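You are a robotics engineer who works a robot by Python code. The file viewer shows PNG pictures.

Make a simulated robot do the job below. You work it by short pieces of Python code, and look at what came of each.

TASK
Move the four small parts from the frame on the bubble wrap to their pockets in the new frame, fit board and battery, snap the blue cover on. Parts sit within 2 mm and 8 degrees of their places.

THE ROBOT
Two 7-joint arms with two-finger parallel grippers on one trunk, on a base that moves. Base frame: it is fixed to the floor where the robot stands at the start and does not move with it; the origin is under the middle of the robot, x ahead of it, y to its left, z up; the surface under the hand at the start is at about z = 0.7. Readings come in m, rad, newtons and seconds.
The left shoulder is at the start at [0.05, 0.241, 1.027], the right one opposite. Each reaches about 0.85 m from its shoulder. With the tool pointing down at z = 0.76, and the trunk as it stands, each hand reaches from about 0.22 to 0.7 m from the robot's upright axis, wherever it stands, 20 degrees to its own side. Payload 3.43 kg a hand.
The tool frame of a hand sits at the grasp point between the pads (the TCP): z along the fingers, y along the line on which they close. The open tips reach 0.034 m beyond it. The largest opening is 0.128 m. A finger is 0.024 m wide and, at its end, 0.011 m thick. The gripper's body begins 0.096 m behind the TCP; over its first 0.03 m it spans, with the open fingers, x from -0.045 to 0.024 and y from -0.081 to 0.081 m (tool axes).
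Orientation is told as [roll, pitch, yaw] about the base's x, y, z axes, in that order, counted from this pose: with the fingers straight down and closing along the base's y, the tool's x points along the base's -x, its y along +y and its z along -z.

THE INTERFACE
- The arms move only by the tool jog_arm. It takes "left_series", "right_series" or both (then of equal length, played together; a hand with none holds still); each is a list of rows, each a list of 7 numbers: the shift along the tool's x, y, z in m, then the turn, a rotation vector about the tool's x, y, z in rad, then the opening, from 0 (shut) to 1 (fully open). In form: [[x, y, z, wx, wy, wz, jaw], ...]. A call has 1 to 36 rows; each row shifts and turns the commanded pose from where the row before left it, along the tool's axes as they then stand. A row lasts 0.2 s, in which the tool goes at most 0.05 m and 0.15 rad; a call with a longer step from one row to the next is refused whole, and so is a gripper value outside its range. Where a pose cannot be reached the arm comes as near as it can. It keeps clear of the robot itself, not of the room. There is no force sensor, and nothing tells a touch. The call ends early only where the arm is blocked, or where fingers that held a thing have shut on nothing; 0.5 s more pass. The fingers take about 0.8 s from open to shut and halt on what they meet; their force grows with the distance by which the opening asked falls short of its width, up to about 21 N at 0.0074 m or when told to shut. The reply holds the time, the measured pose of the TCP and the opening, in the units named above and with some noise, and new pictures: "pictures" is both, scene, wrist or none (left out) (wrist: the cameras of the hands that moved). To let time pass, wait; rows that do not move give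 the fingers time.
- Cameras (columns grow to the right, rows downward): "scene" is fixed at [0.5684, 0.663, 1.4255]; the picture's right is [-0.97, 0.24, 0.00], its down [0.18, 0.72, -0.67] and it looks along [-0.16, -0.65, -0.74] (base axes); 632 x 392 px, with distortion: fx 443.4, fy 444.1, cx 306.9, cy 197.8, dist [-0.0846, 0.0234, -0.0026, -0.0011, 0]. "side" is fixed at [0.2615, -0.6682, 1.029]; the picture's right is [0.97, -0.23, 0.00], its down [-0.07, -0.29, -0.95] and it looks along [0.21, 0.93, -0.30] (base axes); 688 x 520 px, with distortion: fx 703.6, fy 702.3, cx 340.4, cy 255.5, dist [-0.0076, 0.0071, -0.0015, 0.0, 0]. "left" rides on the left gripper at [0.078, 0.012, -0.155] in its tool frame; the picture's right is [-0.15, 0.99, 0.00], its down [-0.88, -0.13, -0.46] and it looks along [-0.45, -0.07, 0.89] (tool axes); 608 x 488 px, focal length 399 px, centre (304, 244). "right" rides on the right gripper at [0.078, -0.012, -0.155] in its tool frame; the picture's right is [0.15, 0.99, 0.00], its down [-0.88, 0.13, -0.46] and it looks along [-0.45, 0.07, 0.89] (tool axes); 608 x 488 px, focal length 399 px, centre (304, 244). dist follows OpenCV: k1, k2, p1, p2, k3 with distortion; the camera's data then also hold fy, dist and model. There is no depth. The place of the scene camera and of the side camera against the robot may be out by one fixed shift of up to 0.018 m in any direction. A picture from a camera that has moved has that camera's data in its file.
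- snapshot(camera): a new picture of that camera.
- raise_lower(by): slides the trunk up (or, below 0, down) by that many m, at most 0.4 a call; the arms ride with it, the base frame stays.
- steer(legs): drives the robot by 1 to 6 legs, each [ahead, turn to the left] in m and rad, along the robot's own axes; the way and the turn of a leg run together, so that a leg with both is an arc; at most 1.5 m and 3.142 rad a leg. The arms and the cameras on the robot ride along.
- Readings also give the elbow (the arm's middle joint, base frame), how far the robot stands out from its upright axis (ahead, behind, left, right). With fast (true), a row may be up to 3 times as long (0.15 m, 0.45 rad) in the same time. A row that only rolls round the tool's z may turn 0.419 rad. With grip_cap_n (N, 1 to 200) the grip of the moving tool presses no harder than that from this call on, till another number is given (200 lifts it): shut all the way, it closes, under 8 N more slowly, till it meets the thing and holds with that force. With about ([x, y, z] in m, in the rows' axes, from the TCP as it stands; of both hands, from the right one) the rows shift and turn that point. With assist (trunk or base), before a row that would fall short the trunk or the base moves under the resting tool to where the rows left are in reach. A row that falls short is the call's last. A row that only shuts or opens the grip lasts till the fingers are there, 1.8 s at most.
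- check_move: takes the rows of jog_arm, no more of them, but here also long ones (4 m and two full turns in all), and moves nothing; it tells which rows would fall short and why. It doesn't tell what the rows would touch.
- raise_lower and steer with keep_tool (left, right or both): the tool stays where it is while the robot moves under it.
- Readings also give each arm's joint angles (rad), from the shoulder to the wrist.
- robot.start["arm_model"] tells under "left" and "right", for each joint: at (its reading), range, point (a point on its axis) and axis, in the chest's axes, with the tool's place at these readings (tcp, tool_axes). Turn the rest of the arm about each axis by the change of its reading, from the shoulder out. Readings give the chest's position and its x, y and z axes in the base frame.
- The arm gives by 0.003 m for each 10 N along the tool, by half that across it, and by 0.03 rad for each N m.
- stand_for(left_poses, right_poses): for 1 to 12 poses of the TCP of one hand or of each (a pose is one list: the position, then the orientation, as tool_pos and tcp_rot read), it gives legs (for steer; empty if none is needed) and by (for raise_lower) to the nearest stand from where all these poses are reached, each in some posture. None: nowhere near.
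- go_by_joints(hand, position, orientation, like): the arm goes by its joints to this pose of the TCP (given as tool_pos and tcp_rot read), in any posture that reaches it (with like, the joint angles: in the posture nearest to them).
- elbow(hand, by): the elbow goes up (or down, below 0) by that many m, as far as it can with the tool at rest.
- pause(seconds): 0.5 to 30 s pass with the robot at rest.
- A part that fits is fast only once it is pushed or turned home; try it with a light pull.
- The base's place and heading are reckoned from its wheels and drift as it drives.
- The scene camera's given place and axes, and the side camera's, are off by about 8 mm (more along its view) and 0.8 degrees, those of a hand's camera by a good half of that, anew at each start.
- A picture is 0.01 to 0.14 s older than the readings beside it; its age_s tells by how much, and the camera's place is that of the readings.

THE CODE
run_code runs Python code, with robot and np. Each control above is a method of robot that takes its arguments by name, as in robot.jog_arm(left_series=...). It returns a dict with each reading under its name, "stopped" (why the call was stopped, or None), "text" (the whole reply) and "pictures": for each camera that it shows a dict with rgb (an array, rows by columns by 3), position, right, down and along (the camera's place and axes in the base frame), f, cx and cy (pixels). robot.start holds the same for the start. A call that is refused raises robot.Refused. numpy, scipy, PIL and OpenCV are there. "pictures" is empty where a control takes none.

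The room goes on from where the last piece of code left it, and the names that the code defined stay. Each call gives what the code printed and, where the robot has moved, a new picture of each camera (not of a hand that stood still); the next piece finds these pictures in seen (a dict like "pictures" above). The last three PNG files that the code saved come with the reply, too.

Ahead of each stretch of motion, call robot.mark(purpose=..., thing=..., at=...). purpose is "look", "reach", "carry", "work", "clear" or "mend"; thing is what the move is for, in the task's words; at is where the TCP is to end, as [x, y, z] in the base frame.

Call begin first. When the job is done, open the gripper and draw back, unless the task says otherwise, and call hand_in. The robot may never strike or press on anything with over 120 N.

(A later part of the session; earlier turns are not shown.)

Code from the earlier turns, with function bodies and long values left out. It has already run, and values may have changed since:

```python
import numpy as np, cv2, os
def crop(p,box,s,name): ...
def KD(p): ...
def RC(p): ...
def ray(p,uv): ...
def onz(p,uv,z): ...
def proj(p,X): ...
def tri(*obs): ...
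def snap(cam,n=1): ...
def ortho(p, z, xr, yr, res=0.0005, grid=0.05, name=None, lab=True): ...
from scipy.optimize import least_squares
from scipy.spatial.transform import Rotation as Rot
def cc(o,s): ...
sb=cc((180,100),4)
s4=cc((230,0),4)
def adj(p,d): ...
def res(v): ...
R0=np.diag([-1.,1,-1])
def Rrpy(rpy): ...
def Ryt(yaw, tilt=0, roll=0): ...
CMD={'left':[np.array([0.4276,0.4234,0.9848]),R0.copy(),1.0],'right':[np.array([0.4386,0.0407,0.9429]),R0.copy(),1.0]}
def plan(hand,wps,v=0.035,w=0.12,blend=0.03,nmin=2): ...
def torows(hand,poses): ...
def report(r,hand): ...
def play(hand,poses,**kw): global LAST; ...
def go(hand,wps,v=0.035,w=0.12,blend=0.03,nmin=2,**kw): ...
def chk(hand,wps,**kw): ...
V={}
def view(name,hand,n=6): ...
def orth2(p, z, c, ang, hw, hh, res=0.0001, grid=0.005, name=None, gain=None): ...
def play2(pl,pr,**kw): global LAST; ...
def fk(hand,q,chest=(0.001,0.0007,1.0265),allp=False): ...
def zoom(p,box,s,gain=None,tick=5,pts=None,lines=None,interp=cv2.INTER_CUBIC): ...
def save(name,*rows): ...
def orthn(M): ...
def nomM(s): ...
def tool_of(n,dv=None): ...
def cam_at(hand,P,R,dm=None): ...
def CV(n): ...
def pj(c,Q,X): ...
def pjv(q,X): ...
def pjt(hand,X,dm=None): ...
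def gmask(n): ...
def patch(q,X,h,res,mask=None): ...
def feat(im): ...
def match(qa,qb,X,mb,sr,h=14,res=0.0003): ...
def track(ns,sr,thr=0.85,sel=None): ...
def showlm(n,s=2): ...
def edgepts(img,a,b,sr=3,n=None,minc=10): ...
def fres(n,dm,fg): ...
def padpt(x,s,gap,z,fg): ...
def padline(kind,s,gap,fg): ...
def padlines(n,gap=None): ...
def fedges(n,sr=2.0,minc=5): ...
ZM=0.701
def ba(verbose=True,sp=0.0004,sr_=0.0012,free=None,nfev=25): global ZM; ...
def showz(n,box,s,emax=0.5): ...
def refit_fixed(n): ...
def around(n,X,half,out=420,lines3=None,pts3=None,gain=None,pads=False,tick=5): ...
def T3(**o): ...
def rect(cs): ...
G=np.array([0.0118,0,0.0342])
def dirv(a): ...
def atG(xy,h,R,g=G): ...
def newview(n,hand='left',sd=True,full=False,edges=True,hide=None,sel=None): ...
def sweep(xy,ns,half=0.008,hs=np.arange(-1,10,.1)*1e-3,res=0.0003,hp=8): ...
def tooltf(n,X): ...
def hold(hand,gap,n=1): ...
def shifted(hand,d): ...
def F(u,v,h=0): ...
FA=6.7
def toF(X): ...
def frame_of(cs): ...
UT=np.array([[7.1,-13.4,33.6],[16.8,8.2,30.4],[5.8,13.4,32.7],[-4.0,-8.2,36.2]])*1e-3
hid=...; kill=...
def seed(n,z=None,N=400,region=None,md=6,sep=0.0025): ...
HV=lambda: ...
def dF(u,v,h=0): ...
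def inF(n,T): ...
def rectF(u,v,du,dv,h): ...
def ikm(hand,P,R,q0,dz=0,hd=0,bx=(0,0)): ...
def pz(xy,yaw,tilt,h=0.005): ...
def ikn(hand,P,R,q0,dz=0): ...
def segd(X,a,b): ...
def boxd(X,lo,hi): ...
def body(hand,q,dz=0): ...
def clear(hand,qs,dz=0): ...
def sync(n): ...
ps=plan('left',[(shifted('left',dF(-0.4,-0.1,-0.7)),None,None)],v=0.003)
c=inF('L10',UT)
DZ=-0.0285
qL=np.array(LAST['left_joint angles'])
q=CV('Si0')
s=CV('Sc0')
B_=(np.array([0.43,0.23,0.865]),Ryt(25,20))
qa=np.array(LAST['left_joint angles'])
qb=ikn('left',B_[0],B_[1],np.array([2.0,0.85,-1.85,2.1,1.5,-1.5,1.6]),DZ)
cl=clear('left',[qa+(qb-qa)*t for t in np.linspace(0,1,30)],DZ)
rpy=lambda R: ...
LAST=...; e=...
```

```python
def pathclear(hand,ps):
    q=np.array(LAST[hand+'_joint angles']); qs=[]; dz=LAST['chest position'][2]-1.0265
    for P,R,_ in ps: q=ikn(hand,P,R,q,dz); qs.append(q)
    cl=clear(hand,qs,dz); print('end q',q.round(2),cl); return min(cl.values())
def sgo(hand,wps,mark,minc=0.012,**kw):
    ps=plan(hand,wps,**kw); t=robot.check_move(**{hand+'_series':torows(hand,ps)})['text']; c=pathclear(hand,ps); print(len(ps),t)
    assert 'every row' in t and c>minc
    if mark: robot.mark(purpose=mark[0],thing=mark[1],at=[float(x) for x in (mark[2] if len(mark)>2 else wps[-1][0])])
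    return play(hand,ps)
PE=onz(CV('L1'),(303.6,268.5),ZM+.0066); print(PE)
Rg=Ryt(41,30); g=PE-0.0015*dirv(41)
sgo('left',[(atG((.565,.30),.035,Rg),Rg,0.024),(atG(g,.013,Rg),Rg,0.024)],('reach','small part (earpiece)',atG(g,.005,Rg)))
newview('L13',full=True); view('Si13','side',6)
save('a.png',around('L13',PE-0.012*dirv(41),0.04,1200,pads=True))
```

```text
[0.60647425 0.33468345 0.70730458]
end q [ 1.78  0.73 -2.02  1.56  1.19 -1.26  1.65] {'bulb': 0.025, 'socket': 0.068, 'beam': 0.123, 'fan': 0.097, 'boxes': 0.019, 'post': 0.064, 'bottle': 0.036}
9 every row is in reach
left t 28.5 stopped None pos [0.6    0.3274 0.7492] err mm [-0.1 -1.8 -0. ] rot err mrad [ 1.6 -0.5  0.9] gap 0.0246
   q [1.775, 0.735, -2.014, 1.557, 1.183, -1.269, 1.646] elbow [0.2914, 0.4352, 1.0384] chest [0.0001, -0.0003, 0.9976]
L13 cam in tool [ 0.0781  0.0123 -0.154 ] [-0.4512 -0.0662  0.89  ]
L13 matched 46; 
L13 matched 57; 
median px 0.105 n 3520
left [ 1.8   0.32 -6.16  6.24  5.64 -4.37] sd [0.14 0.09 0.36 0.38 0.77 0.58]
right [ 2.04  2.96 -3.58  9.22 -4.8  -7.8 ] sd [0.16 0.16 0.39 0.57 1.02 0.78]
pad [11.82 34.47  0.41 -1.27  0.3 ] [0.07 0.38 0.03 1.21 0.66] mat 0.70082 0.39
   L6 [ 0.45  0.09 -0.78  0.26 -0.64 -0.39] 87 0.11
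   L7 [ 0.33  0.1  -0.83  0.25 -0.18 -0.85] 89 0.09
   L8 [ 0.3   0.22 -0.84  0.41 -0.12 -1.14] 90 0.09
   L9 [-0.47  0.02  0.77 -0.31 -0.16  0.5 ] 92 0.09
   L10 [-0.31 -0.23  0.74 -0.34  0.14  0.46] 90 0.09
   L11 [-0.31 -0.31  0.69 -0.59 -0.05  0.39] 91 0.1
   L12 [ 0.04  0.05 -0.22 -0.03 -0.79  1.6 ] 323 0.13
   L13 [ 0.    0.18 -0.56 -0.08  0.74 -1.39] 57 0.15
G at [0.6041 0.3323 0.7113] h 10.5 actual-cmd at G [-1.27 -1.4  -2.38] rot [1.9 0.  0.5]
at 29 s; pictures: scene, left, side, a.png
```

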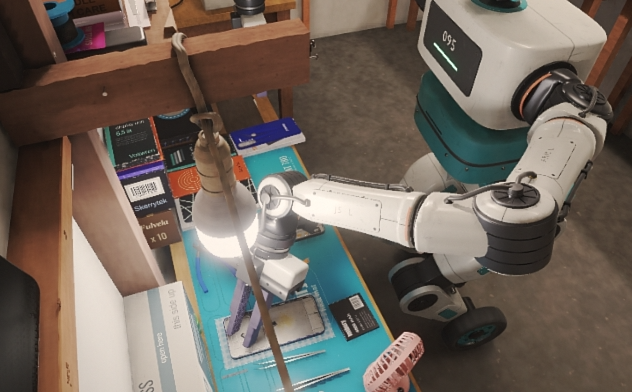

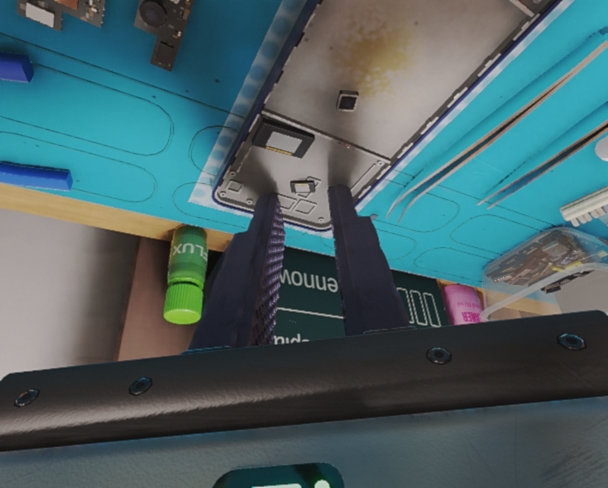

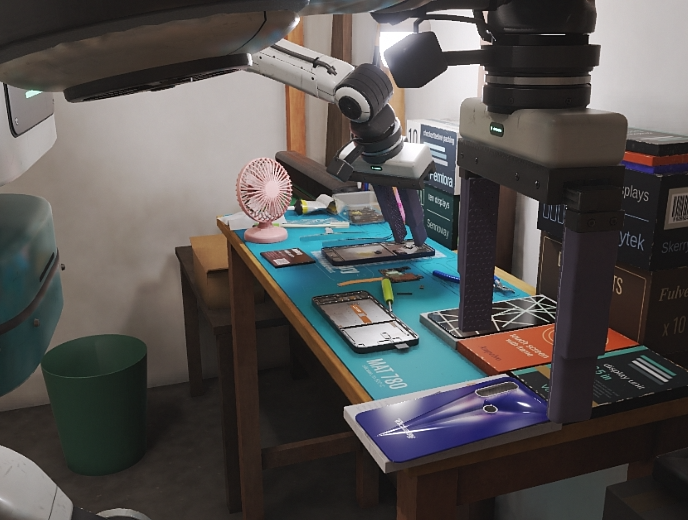

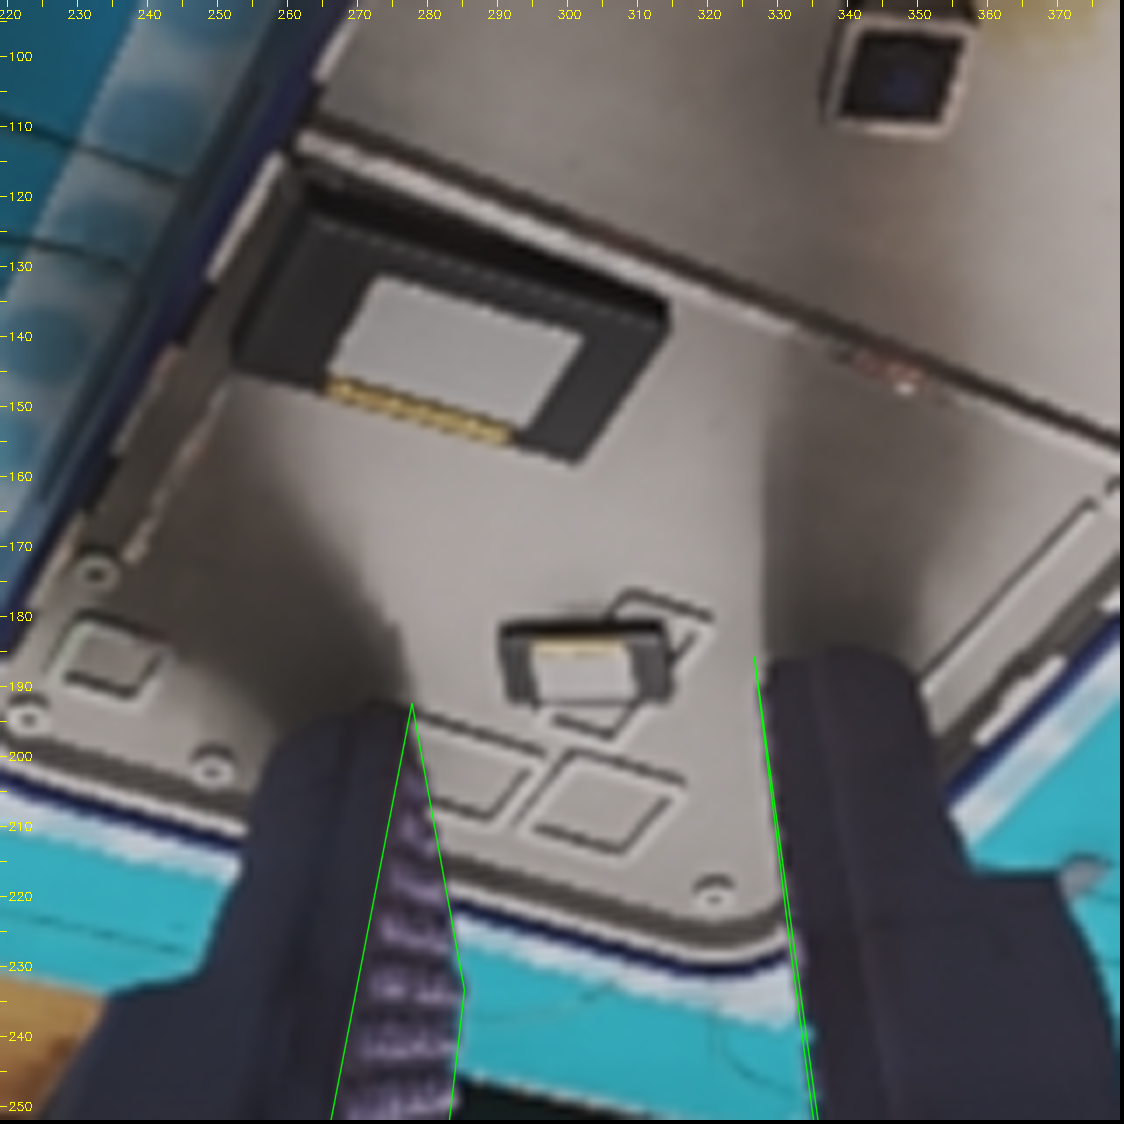

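```python
reg=lambda X:X[0]>0.53 and X[1]>0.2
print(seed('L13',ZM+.004,region=reg)); track(['L0','L1','L2','L3','L12','L13'],8,0.8,lambda l:reg(l['X'])); ba(False)
save('a.png',[around(n,PE,0.012,600) for n in('L13','L1')],[around(n,PE,0.012,600) for n in('L0','Sc0')])
save('b.png',[orth2(CV(n),ZM+.005,(0.612,0.338),4.6,0.02,0.02,0.00006) for n in('L13','L1')],[orth2(CV(n),ZM+.004,F(-62,8),FA-90,0.02,0.02,0.00006) for n in('R1','L5')])
save('c.png',[orth2(CV(n),ZM+.0065,PE,41,0.01,0.01,0.00004,grid=0.002) for n in('L13','L1')],[orth2(CV(n),ZM+.0065,PE,41,0.01,0.01,0.00004,grid=0.002) for n in('L0','Sc0')])
```

```text
220
L0 matched 102; L1 matched 105; L2 matched 86; L3 matched 49; L12 matched 68; L13 matched 55;
at 29 s; pictures: a.png, b.png, c.png
```

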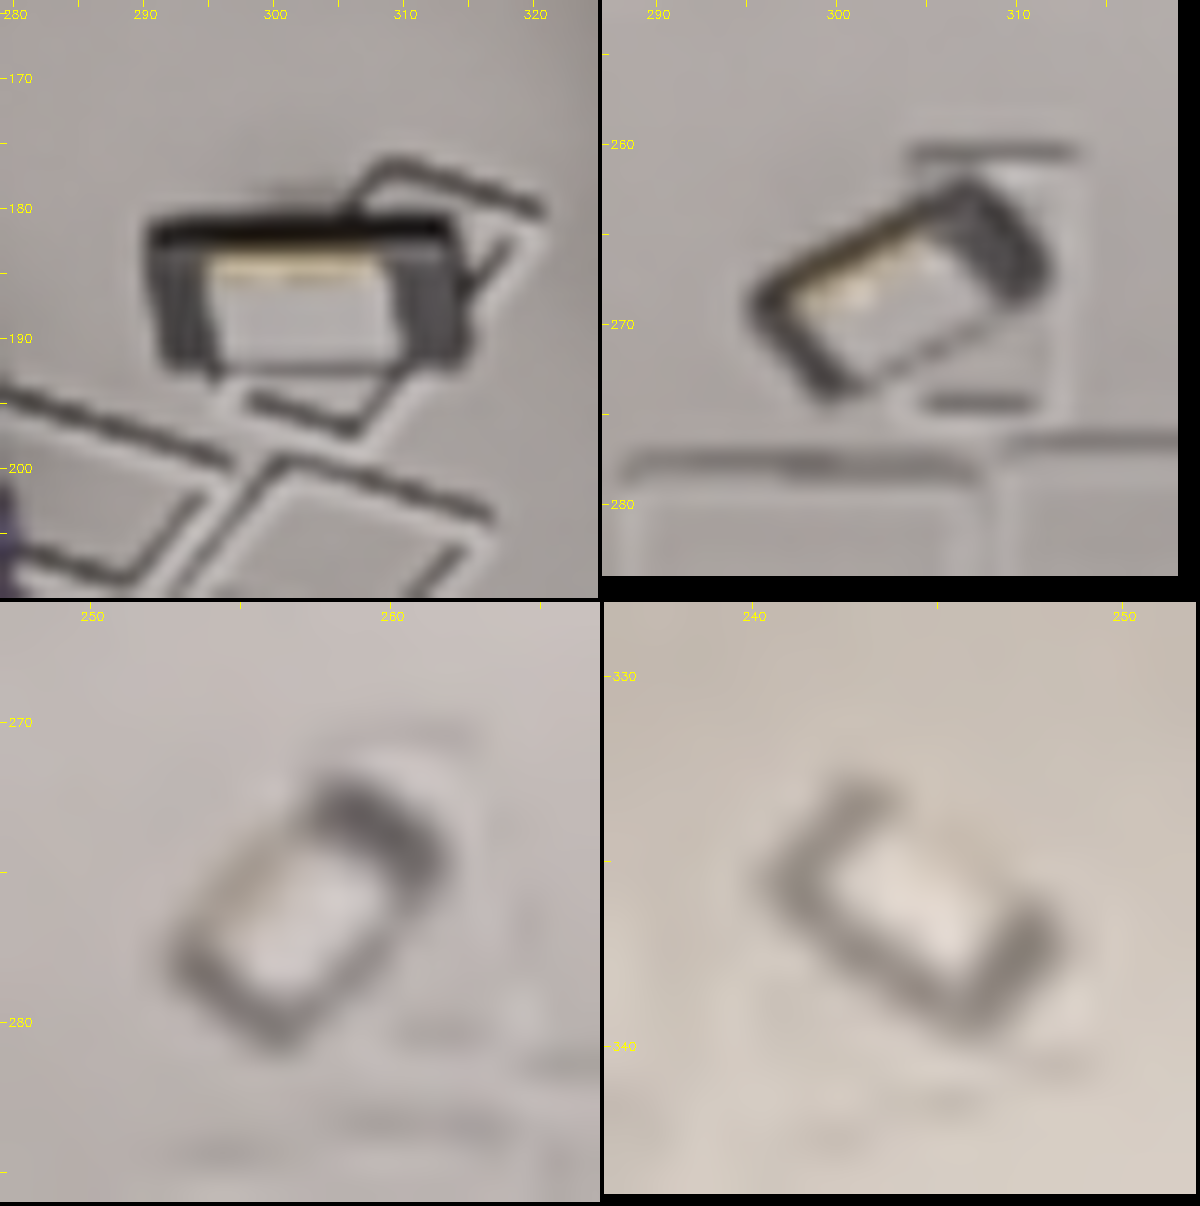

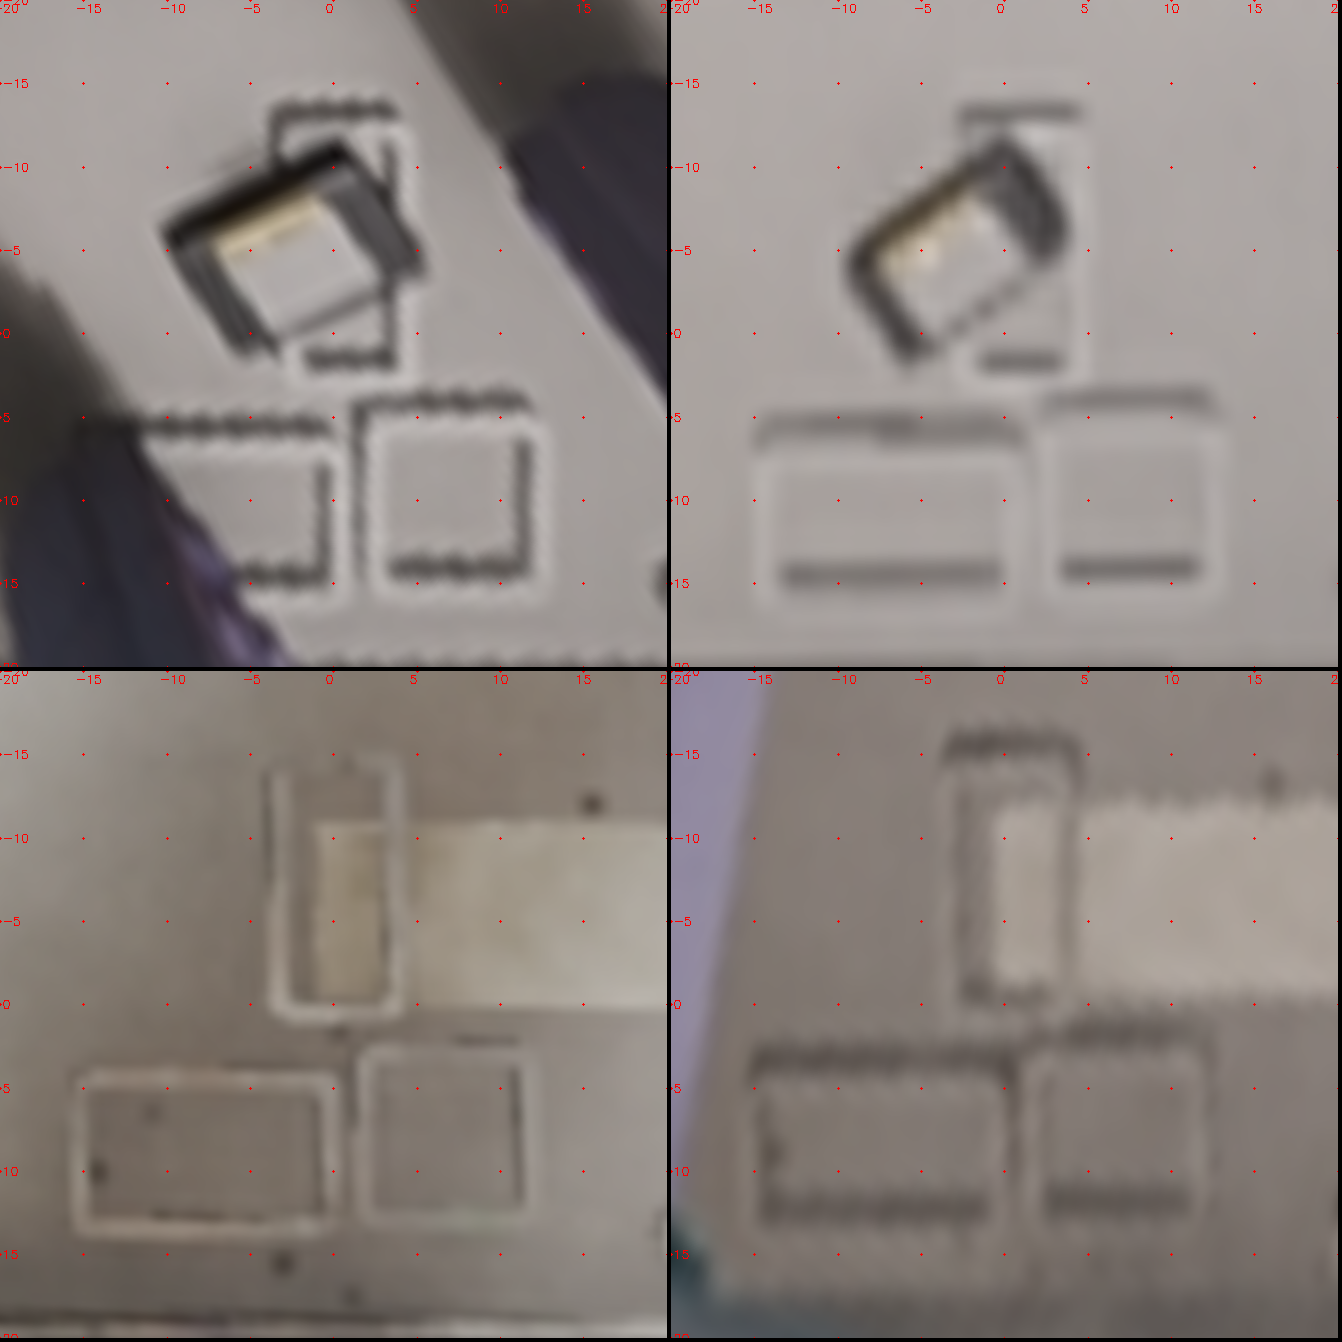

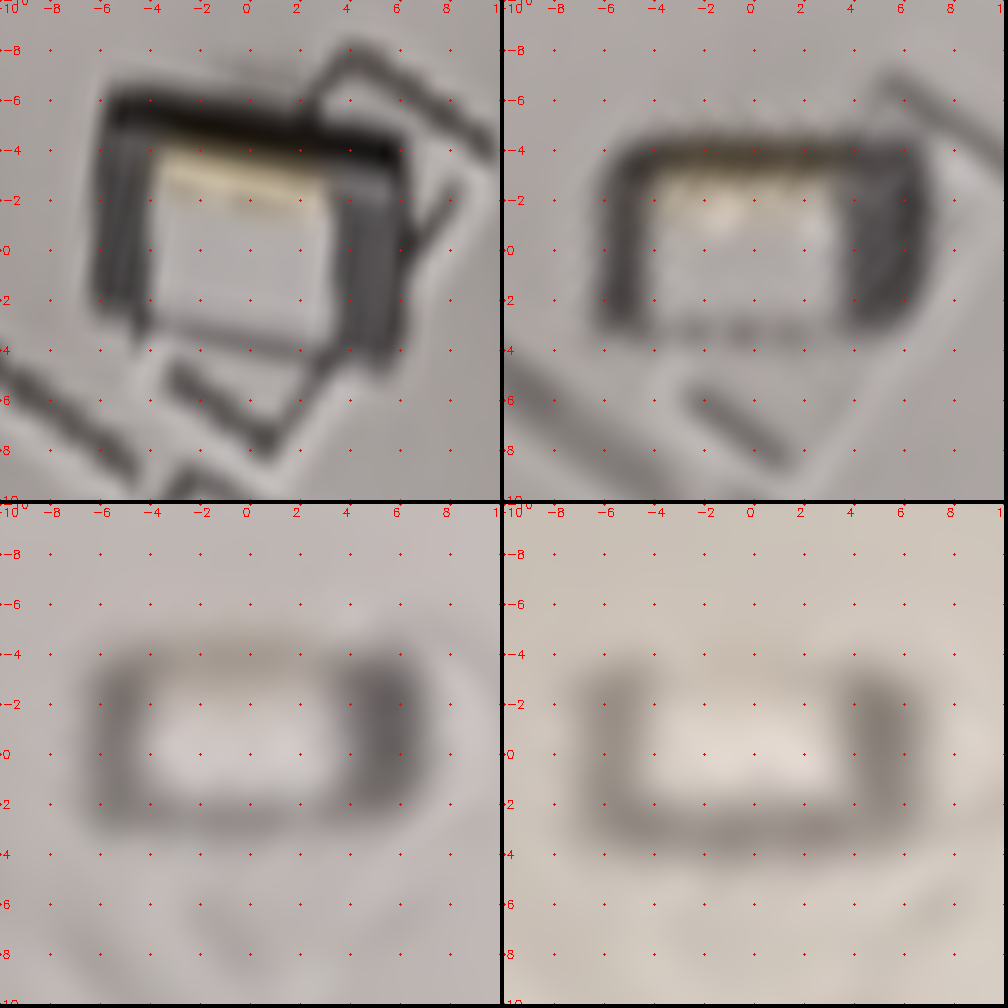

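```python
from scipy.special import erf
FACES=[((0,0,1),[(-1,-1,1),(1,-1,1),(1,1,1),(-1,1,1)]),((1,0,0),[(1,-1,-1),(1,1,-1),(1,1,1),(1,-1,1)]),((-1,0,0),[(-1,-1,-1),(-1,-1,1),(-1,1,1),(-1,1,-1)]),((0,1,0),[(-1,1,-1),(-1,1,1),(1,1,1),(1,1,-1)]),((0,-1,0),[(-1,-1,-1),(1,-1,-1),(1,-1,1),(-1,-1,1)])]
def cover(poly,U,W,s):
    c=poly.mean(0); m=np.ones_like(U)
    for k in(0,1):
        t=0
        for a,b in((poly[k],poly[k+1]),(poly[k+2],poly[(k+3)%4])):
            n=np.array([a[1]-b[1],b[0]-a[0]]); n/=np.linalg.norm(n)+1e-12; n*=np.sign((c-a)@n) or 1
            t=t+np.clip(.5+((U-a[0])*n[0]+(W-a[1])*n[1])/s,0,1)
        m*=np.clip(t-1,0,1)
    return m
def boxfit(model,x0,sig,ns,half,cams=None,name=None,blur=0.55,masks=None,show=True):
    """model(x)->list of (centre,R,halfsize), painted in order"""
    Q=cams or {n:CV(n) for n in ns}; x0=np.array(x0,float); sig=np.array(sig,float); W={}; SS=3
    for n in ns:
        q=Q[n]; c,R,h=model(x0)[0]; u=pjv(q,c+(np.array([[a,b,d] for a in(-1,1) for b in(-1,1) for d in(-1,1)])*(h+[half,half,0]))@R.T)
        x0_,y0_=np.floor(u.min(0)).astype(int)-2; x1_,y1_=np.ceil(u.max(0)).astype(int)+2
        m=np.zeros((y1_-y0_,x1_-x0_),np.uint8); cv2.fillConvexPoly(m,cv2.convexHull(np.round(u-.5-[x0_,y0_]).astype(np.int32)),1)
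        if masks and n in masks: m*=masks[n][y0_:y1_,x0_:x1_]
        Vv,U=np.meshgrid(y0_+(np.arange((y1_-y0_)*SS)+.5)/SS,x0_+(np.arange((x1_-x0_)*SS)+.5)/SS,indexing='ij')
        W[n]=dict(U=U,V=Vv,m=m>0,I=cv2.GaussianBlur(q['rgb'].astype(np.float32),(0,0),.5)[y0_:y1_,x0_:x1_].astype(float))
    def rend(x,n):
        q=Q[n]; w=W[n]; Ls=[np.ones_like(w['U']),(w['U']-w['U'].mean())/20,(w['V']-w['V'].mean())/20]
        for c,R,h in model(x):
            fs=[]
            for nr,cs in FACES:
                X=c+(np.array(cs)*h)@R.T
                if (q['position']-X.mean(0))@(R@nr)>0 and (h[2]>1e-6 or nr[2]==1): fs.append(cover(pjv(q,X),w['U'],w['V'],1./SS))
            k=np.clip(1-sum(fs),0,1); Ls=[l*k for l in Ls]+fs
        H,Wd=w['m'].shape; A=np.stack([cv2.resize(cv2.GaussianBlur(l,(0,0),SS*blur),(Wd,H),interpolation=cv2.INTER_AREA) for l in Ls],-1)
        Am=A[w['m']]; y=w['I'][w['m']]; wt=np.ones(len(y)); pr=np.full((A.shape[-1],3),60.); pr[:3]=0
        for it in range(3):
            Aw=Am*wt[:,None]; co=np.linalg.solve(Aw.T@Am+.05*np.eye(A.shape[-1]),Aw.T@y+.05*pr); co[3:]=np.clip(co[3:],0,255); e=np.linalg.norm(Am@co-y,axis=1)/1.7; wt=1/(1+(e/14)**2)
        return A@co,(Am@co-y)*np.sqrt(np.log1p((e/14)**2)/((e/14)**2+1e-9))[:,None]
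    def f(z):
        x=x0+z*sig; return np.r_[np.concatenate([rend(x,n)[1].ravel()/25 for n in ns]),z]
    def jac(z):
        f0=f(z); return np.stack([(f(z+.02*e)-f0)/.02 for e in np.eye(len(z))],1)
    s=least_squares(f,np.zeros(len(x0)),jac,max_nfev=25,ftol=1e-4); x=x0+s.x*sig; sd=np.sqrt(np.diag(np.linalg.inv(s.jac.T@s.jac)))*sig
    if show: print('fit',np.round(x,2).tolist(),'\n sd',sd.round(2).tolist())
    if name:
        up=lambda a:cv2.resize(np.clip(a,0,255).astype(np.uint8),None,fx=300/max(a.shape[:2]),fy=300/max(a.shape[:2]),interpolation=cv2.INTER_CUBIC)
        save(name,[up(W[n]['I']) for n in ns],[up(rend(x,n)[0]) for n in ns])
    return x
def pose6(x): return np.array([x[0],x[1],x[2]])*1e-3+[0,0,ZM],Rot.from_euler('ZYX',[x[3],-x[4],x[5]],degrees=True).as_matrix()
def spk(x):
    # x,y,h of the body's top centre (mm), yaw of long axis, rise along it, rise across; L,W,T; plate L,W,T ; side of the gold strip fixed by SG
    c,R=pose6(x); L,Wd,T,pl,pw,pt,gw,go_=np.array(x[6:14])*1e-3
    return [(c+R@[0,0,-T/2],R,np.array([L,Wd,T])/2),(c+R@[0,0,pt],R,np.array([pl,pw,0])/2),(c+R@[0,go_,pt],R,np.array([pl*.92,gw,0])/2)]
np.set_printoptions(suppress=True,linewidth=170)
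xE=boxfit(spk,[606.5,334.5,6.5,131,5,-3,12.2,6.3,1.5,7.5,5,.3,1.2,2.6],[1,1,1,4,5,5,1,1,.7,1,1,.2,.5,1],['L13','L1','L0','Sc0'],0.001,name='a.png')
xS=boxfit(spk,[584,308.7,7.3,98,-2,0,25.7,13.7,2.5,15,9.5,.3,1.8,-6],[1,1,1,4,4,4,1,1,.7,1,1,.2,.5,1],['L13','L1','L0','L12'],0.0008,name='b.png')
def camm(x):
    c,R=pose6(x); L,T,l2,t2=np.array(x[6:10])*1e-3
    return [(c+R@[0,0,-T/2],R,np.array([L,L,T])/2),(c+R@[0,0,t2/2],R,np.array([l2,l2,t2])/2),(c+R@[0,0,t2+.0004],R,np.array([.001,.001,0]))]
xC=boxfit(camm,[553,322,5.6,114,0,0,8,1.6,5.8,.8],[1,1,1,5,.3,.3,1,.7,1,.5],['L13','L1','L3','L4'],0.0015,name='c.png')
```

```text
fit [606.39, 334.32, 6.75, 132.38, 8.99, -11.33, 12.57, 6.36, 2.39, 7.52, 5.14, 0.17, 0.68, 2.68] 
 sd [0.1, 0.08, 0.12, 0.86, 0.82, 1.92, 0.09, 0.16, 0.16, 0.08, 0.18, 0.11, 0.2, 0.16]
fit [583.34, 308.93, 7.73, 95.5, -4.59, -1.96, 25.82, 13.4, 2.81, 14.7, 8.56, 0.75, 1.53, -5.42] 
 sd [0.05, 0.03, 0.08, 0.23, 0.28, 0.52, 0.07, 0.11, 0.1, 0.05, 0.08, 0.05, 0.13, 0.06]
fit [552.96, 321.78, 5.85, 114.94, -0.16, 0.12, 7.71, 2.55, 6.21, 0.57] 
 sd [0.04, 0.03, 0.06, 0.37, 0.28, 0.28, 0.06, 0.09, 0.06, 0.06]
at 29 s; pictures: a.png, b.png, c.png
```

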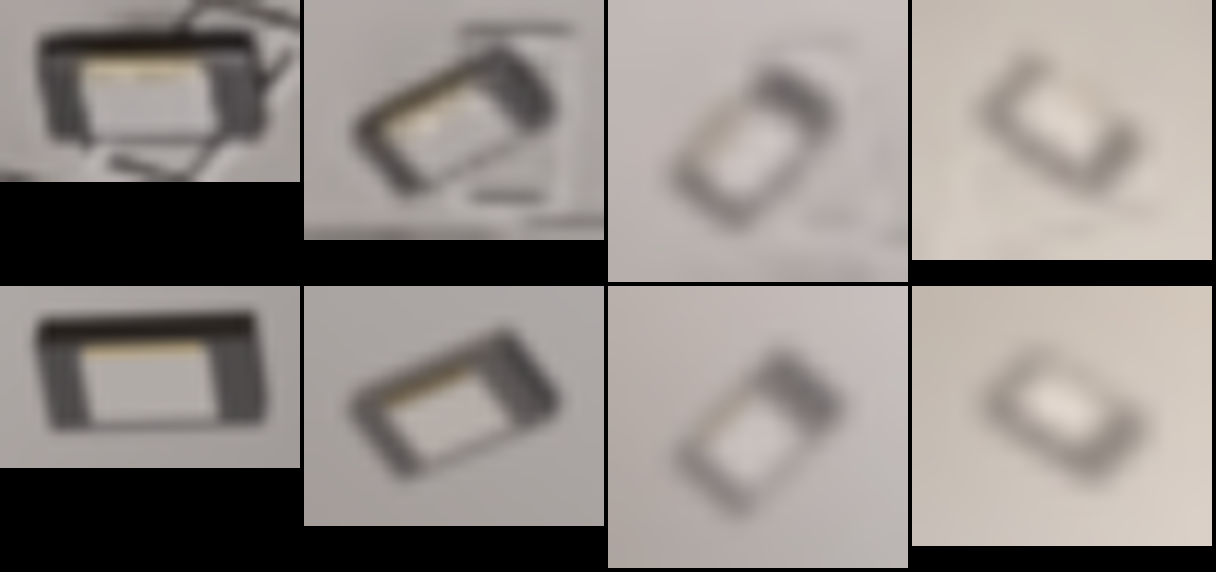

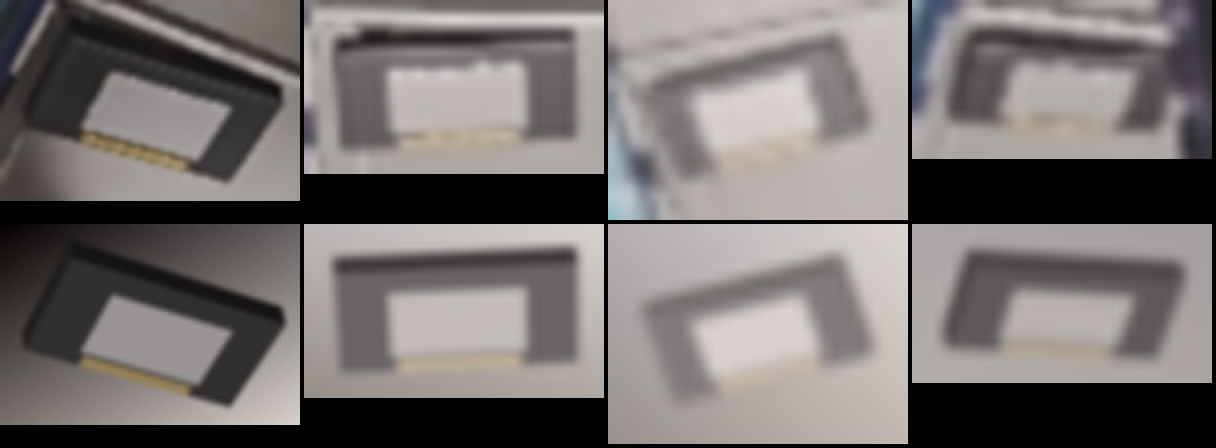

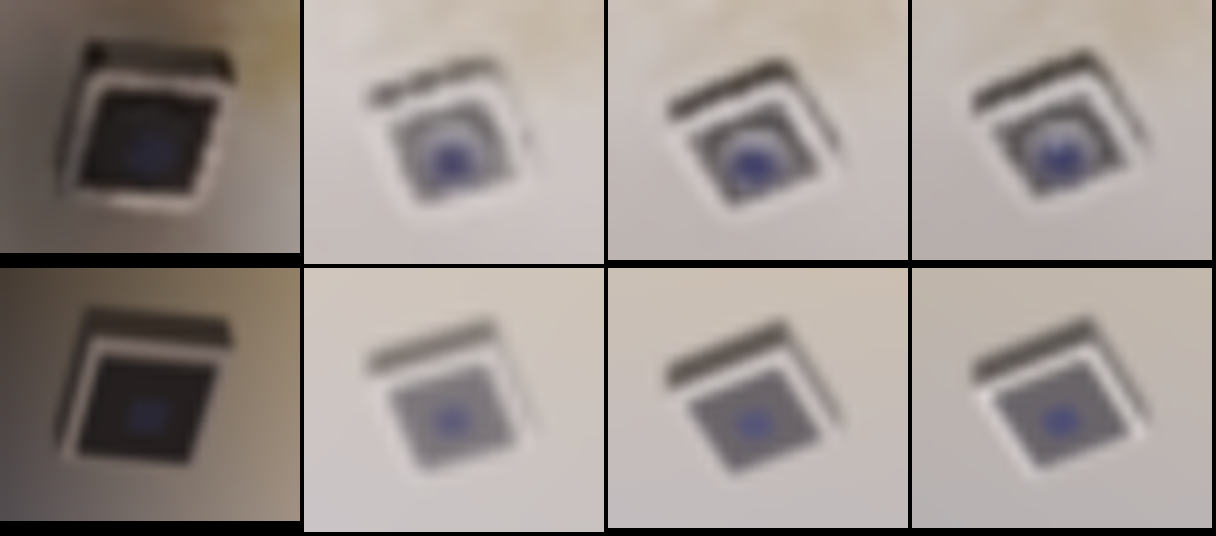

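```python
cE,RE=pose6(xE); cE=cE+RE@[0,0,-0.001]
def aim(n,Pd,Rd,gain=1.0,pt=None):
    """command that should bring the tool to (Pd,Rd), given the miss seen in view n"""
    pt=G if pt is None else pt
    P,R=tool_of(n); cp,cR,_=V[n]['cmd']; e=(P+R@pt)-(cp+cR@pt); return Pd-gain*e,Rd
Rg=Ryt(42,30,3); g=cE-0.0007*dirv(42)
t,_=aim('L13',atG(g,0.0053,Rg),Rg)
t0=t+[0,0,0.0042]
go('left',[(t0,Rg,0.018),(t,Rg,0.018)],v=0.002,w=0.03,blend=0.001)
kill(cE,0.012)
newview('L14',edges=False)
def boxlines(b):
    c,R,h=b; return [c+(np.array([(-1,-1,z),(1,-1,z),(1,1,z),(-1,1,z),(-1,-1,z)])*h)@R.T for z in(1,)]
print((tooltf('L14',boxlines(spk(xE)[0])[0][:4])*1e3).round(1))
save('a.png',around('L14',cE,0.025,1000,pads=True,lines3=boxlines(spk(xE)[0])))
```

```text
left t 29.8 stopped None pos [0.6025 0.3296 0.7444] err mm [-0.8  0.1  0.3] rot err mrad [ 1.8 -1.4 -3.6] gap 0.0178
   q [1.761, 0.682, -2.018, 1.494, 1.201, -1.307, 1.625] elbow [0.3007, 0.4222, 1.0348] chest [0.0001, -0.0003, 0.9976]
L14 cam in tool [ 0.0774  0.0106 -0.1552] [-0.451  -0.0642  0.8902]
L14 matched 100; 
L14 matched 116; 
median px 0.113 n 3866
   L14 [ 0.02 -0.44 -1.    0.4   0.52 -1.22] 116 0.15
G at [0.6063 0.3344 0.7075] h 6.65 actual-cmd at G [-0.94 -1.   -1.1 ] rot [ 3.7 -0.  -2.4]
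[[ 9.  -6.5 35.7]
 [ 8.4  6.  34.6]
 [14.5  6.1 32.5]
 [15.  -6.4 33.7]]
at 30 s; pictures: scene, left, side, a.png
```

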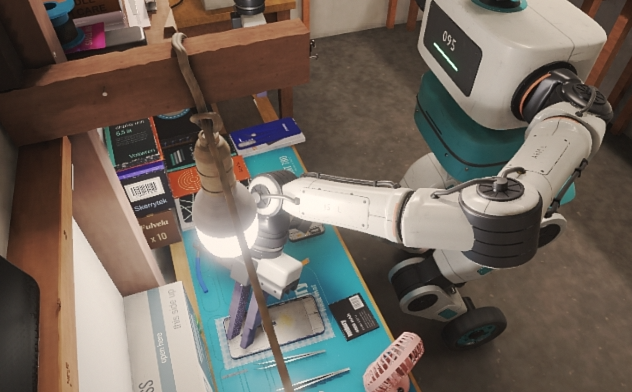

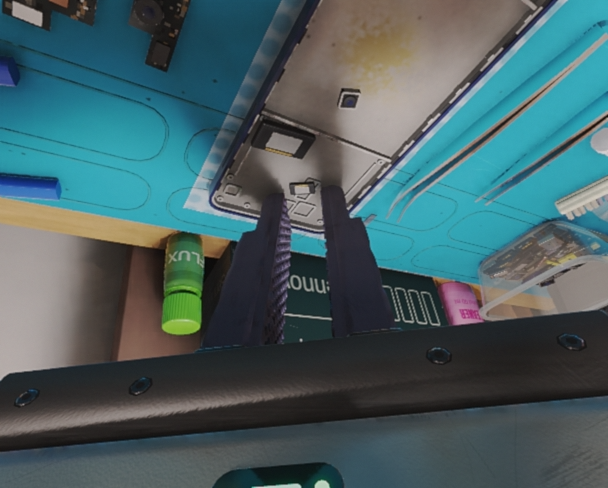

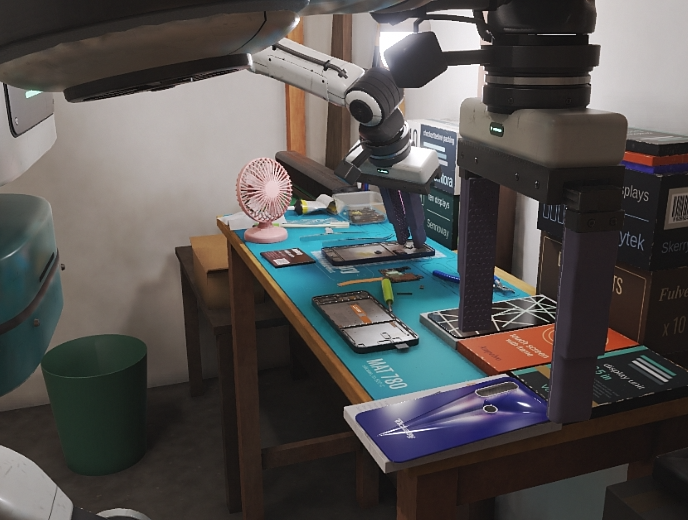

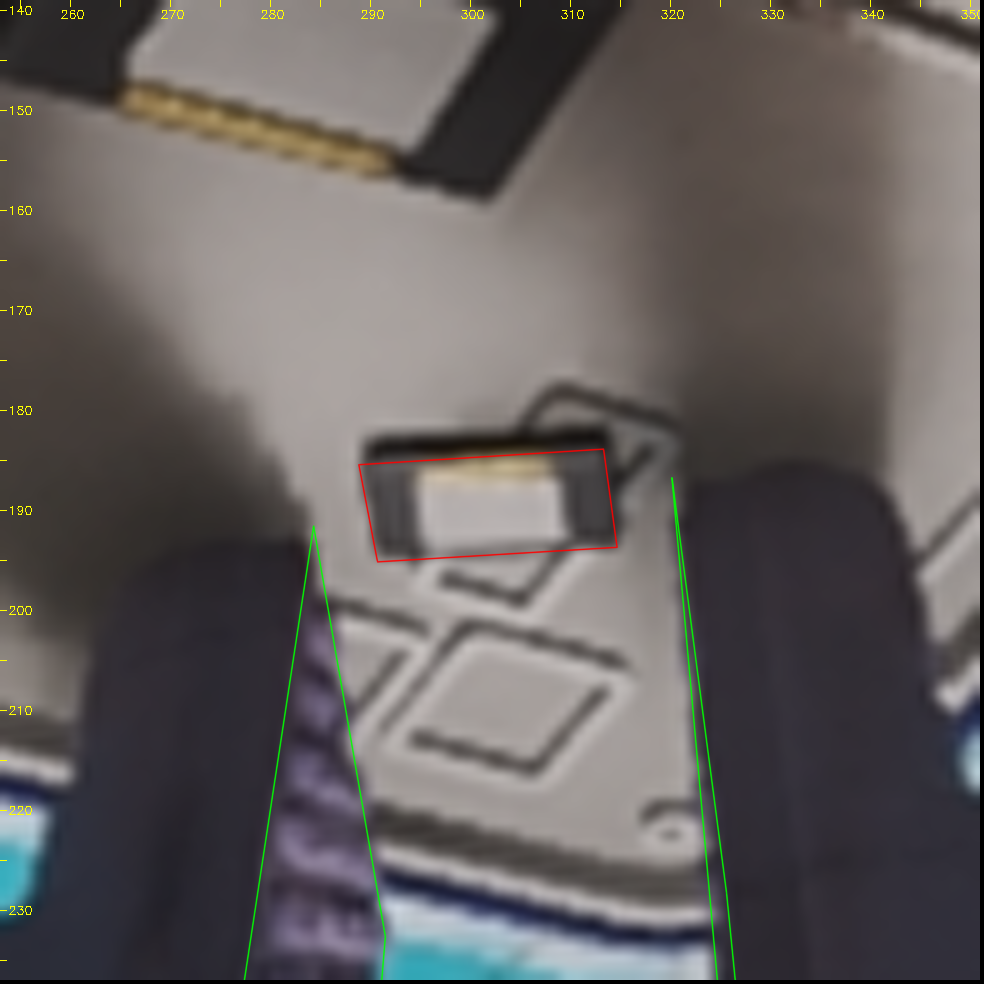

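```python
def nudge(d,hand='left',R=None,gap=None,v=0.003):
    ps=plan(hand,[(shifted(hand,d),R,gap)],v=v,w=0.04); return play(hand,ps+[ps[-1]])
def Gof(n): P,R=tool_of(n); return P+R@G
nudge(np.array([0,0,-0.0018])-0.0004*dirv(42))
newview('L15',edges=False)
print((tooltf('L15',boxlines(spk(xE)[0])[0][:4])*1e3).round(1))
ims=[around('L15',cE,0.018,680,pads=True,lines3=boxlines(spk(xE)[0]))]
if Gof('L15')[2]-ZM<0.0055:
    play('left',hold('left',0.0),grip_cap_n=3); newview('L16',edges=False); ims.append(around('L16',cE,0.018,680,pads=True,lines3=boxlines(spk(xE)[0])))
save('a.png',ims)
```

```text
left t 30.5 stopped None pos [0.6026 0.3294 0.7439] err mm [-0.4  0.2  1.6] rot err mrad [ 3.1 -2.9 -2.6] gap 0.0177
   q [1.759, 0.682, -2.018, 1.494, 1.197, -1.306, 1.628] elbow [0.2979, 0.4228, 1.0368] chest [-0.0002, -0.0004, 0.9976]
L15 cam in tool [ 0.0775  0.0096 -0.1537] [-0.4513 -0.0659  0.8899]
L15 matched 100; 
L15 matched 115; 
median px 0.118 n 3989
   L15 [-1.34  0.21  0.36 -0.61 -0.58 -0.83] 115 0.17
G at [0.6064 0.3344 0.707 ] h 6.16 actual-cmd at G [-0.5  -0.79  0.21] rot [ 2.9 -4.  -1.9]
[[ 8.8 -6.3 35.3]
 [ 8.2  6.2 34.1]
 [14.3  6.3 32. ]
 [14.8 -6.2 33.2]]
at 31 s; pictures: scene, side, a.png
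```

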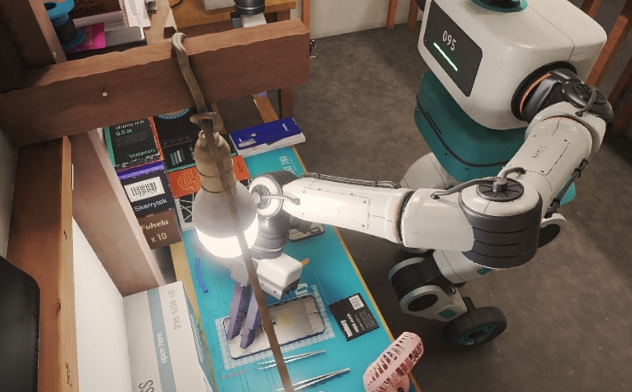

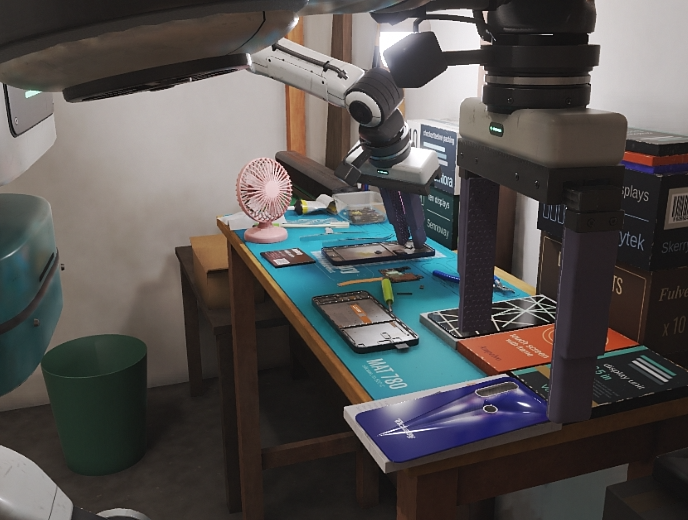

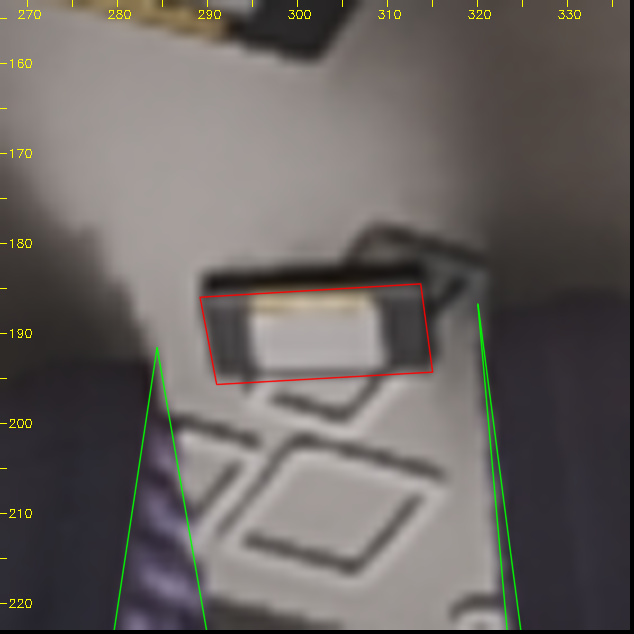

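```python
nudge(np.array([0,0,-0.001]))
newview('L16',edges=False)
print((tooltf('L16',boxlines(spk(xE)[0])[0][:4])*1e3).round(1))
save('a.png',[around(n,cE,0.018,680,pads=True,lines3=boxlines(spk(xE)[0])) for n in('L15','L16')])
```

```text
left t 31.2 stopped None pos [0.6035 0.3286 0.7433] err mm [ 0.5 -0.6  2. ] rot err mrad [ 3.1 -4.2 -2.1] gap 0.0175
   q [1.758, 0.682, -2.018, 1.494, 1.197, -1.304, 1.628] elbow [0.2979, 0.4228, 1.0368] chest [-0.0002, -0.0004, 0.9976]
L16 cam in tool [ 0.0772  0.0107 -0.1542] [-0.4507 -0.0658  0.8902]
L16 matched 100; 
L16 matched 115; 
median px 0.12 n 4107
   L16 [-1.43  0.25  0.36 -0.47 -0.25 -0.6 ] 115 0.18
G at [0.6064 0.3344 0.707 ] h 6.11 actual-cmd at G [-0.45 -0.82  1.16] rot [ 2.9 -4.2 -1.4]
[[ 8.8 -6.3 35.3]
 [ 8.2  6.2 34.1]
 [14.2  6.3 32. ]
 [14.8 -6.2 33.2]]
at 31 s; pictures: scene, side, a.png
```

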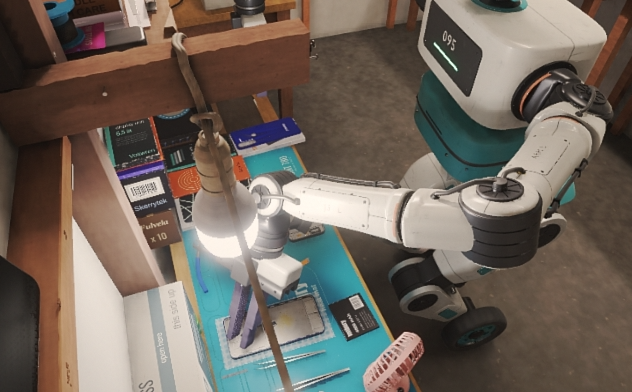

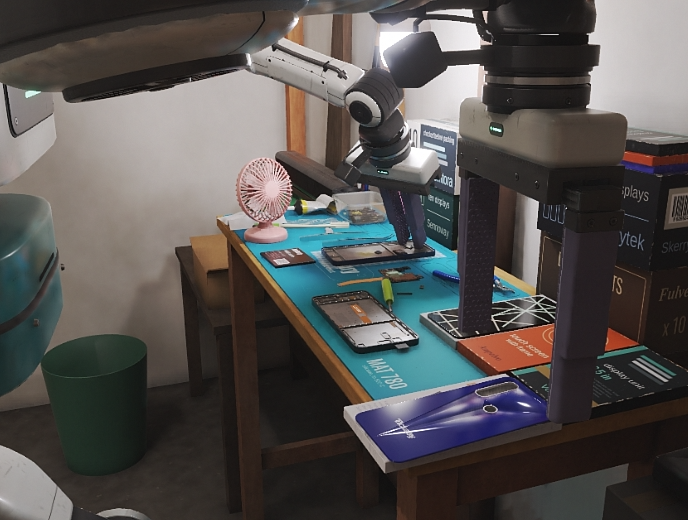

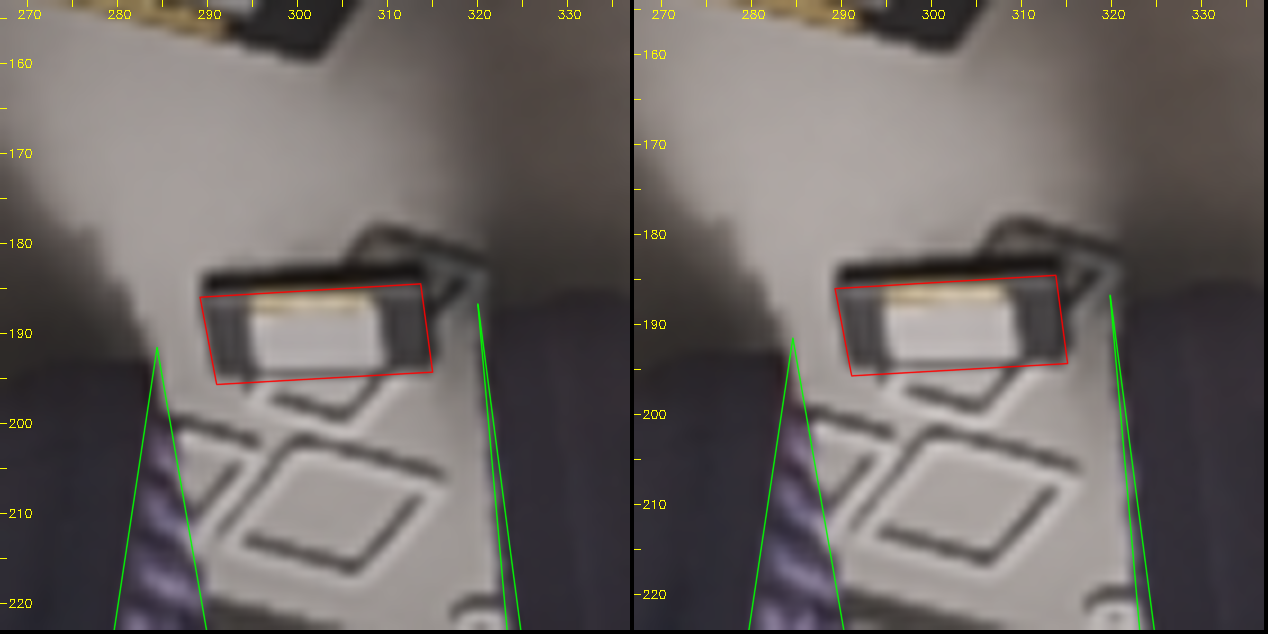

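```python
ps=plan('left',[(shifted('left',[0,0,0.0019]),None,None)],v=0.003)
play('left',ps+[(ps[-1][0],ps[-1][1],0.0)],grip_cap_n=3)
newview('L17',edges=False); view('Si17','side',6)
print((tooltf('L17',boxlines(spk(xE)[0])[0][:4])*1e3).round(1))
save('a.png',[around(n,cE,0.018,680,pads=True,lines3=boxlines(spk(xE)[0])) for n in('L16','L17')])
```

```text
left t 32.3 stopped None pos [0.6035 0.3289 0.7436] err mm [ 0.5 -0.3  0.4] rot err mrad [ 2.4 -4.8 -2.6] gap 0.0126
   q [1.759, 0.686, -2.016, 1.496, 1.196, -1.304, 1.628] elbow [0.2979, 0.4228, 1.0368] chest [-0.0001, -0.0004, 0.9976]
L17 cam in tool [ 0.0773  0.0107 -0.1541] [-0.4512 -0.0661  0.89  ]
L17 matched 95; 
L17 matched 109; 
median px 0.129 n 4218
   L17 [-0.39 -0.33 -0.64  1.63 -0.52 -3.1 ] 109 0.92
G at [0.6076 0.3342 0.7062] h 5.4 actual-cmd at G [ 0.71 -0.98 -1.45] rot [ 4.6 -5.5 -4.7]
[[ 9.1 -5.3 34.3]
 [ 8.6  7.2 33.1]
 [14.6  7.2 31. ]
 [15.1 -5.3 32.2]]
at 32 s; pictures: scene, left, side, a.png
```

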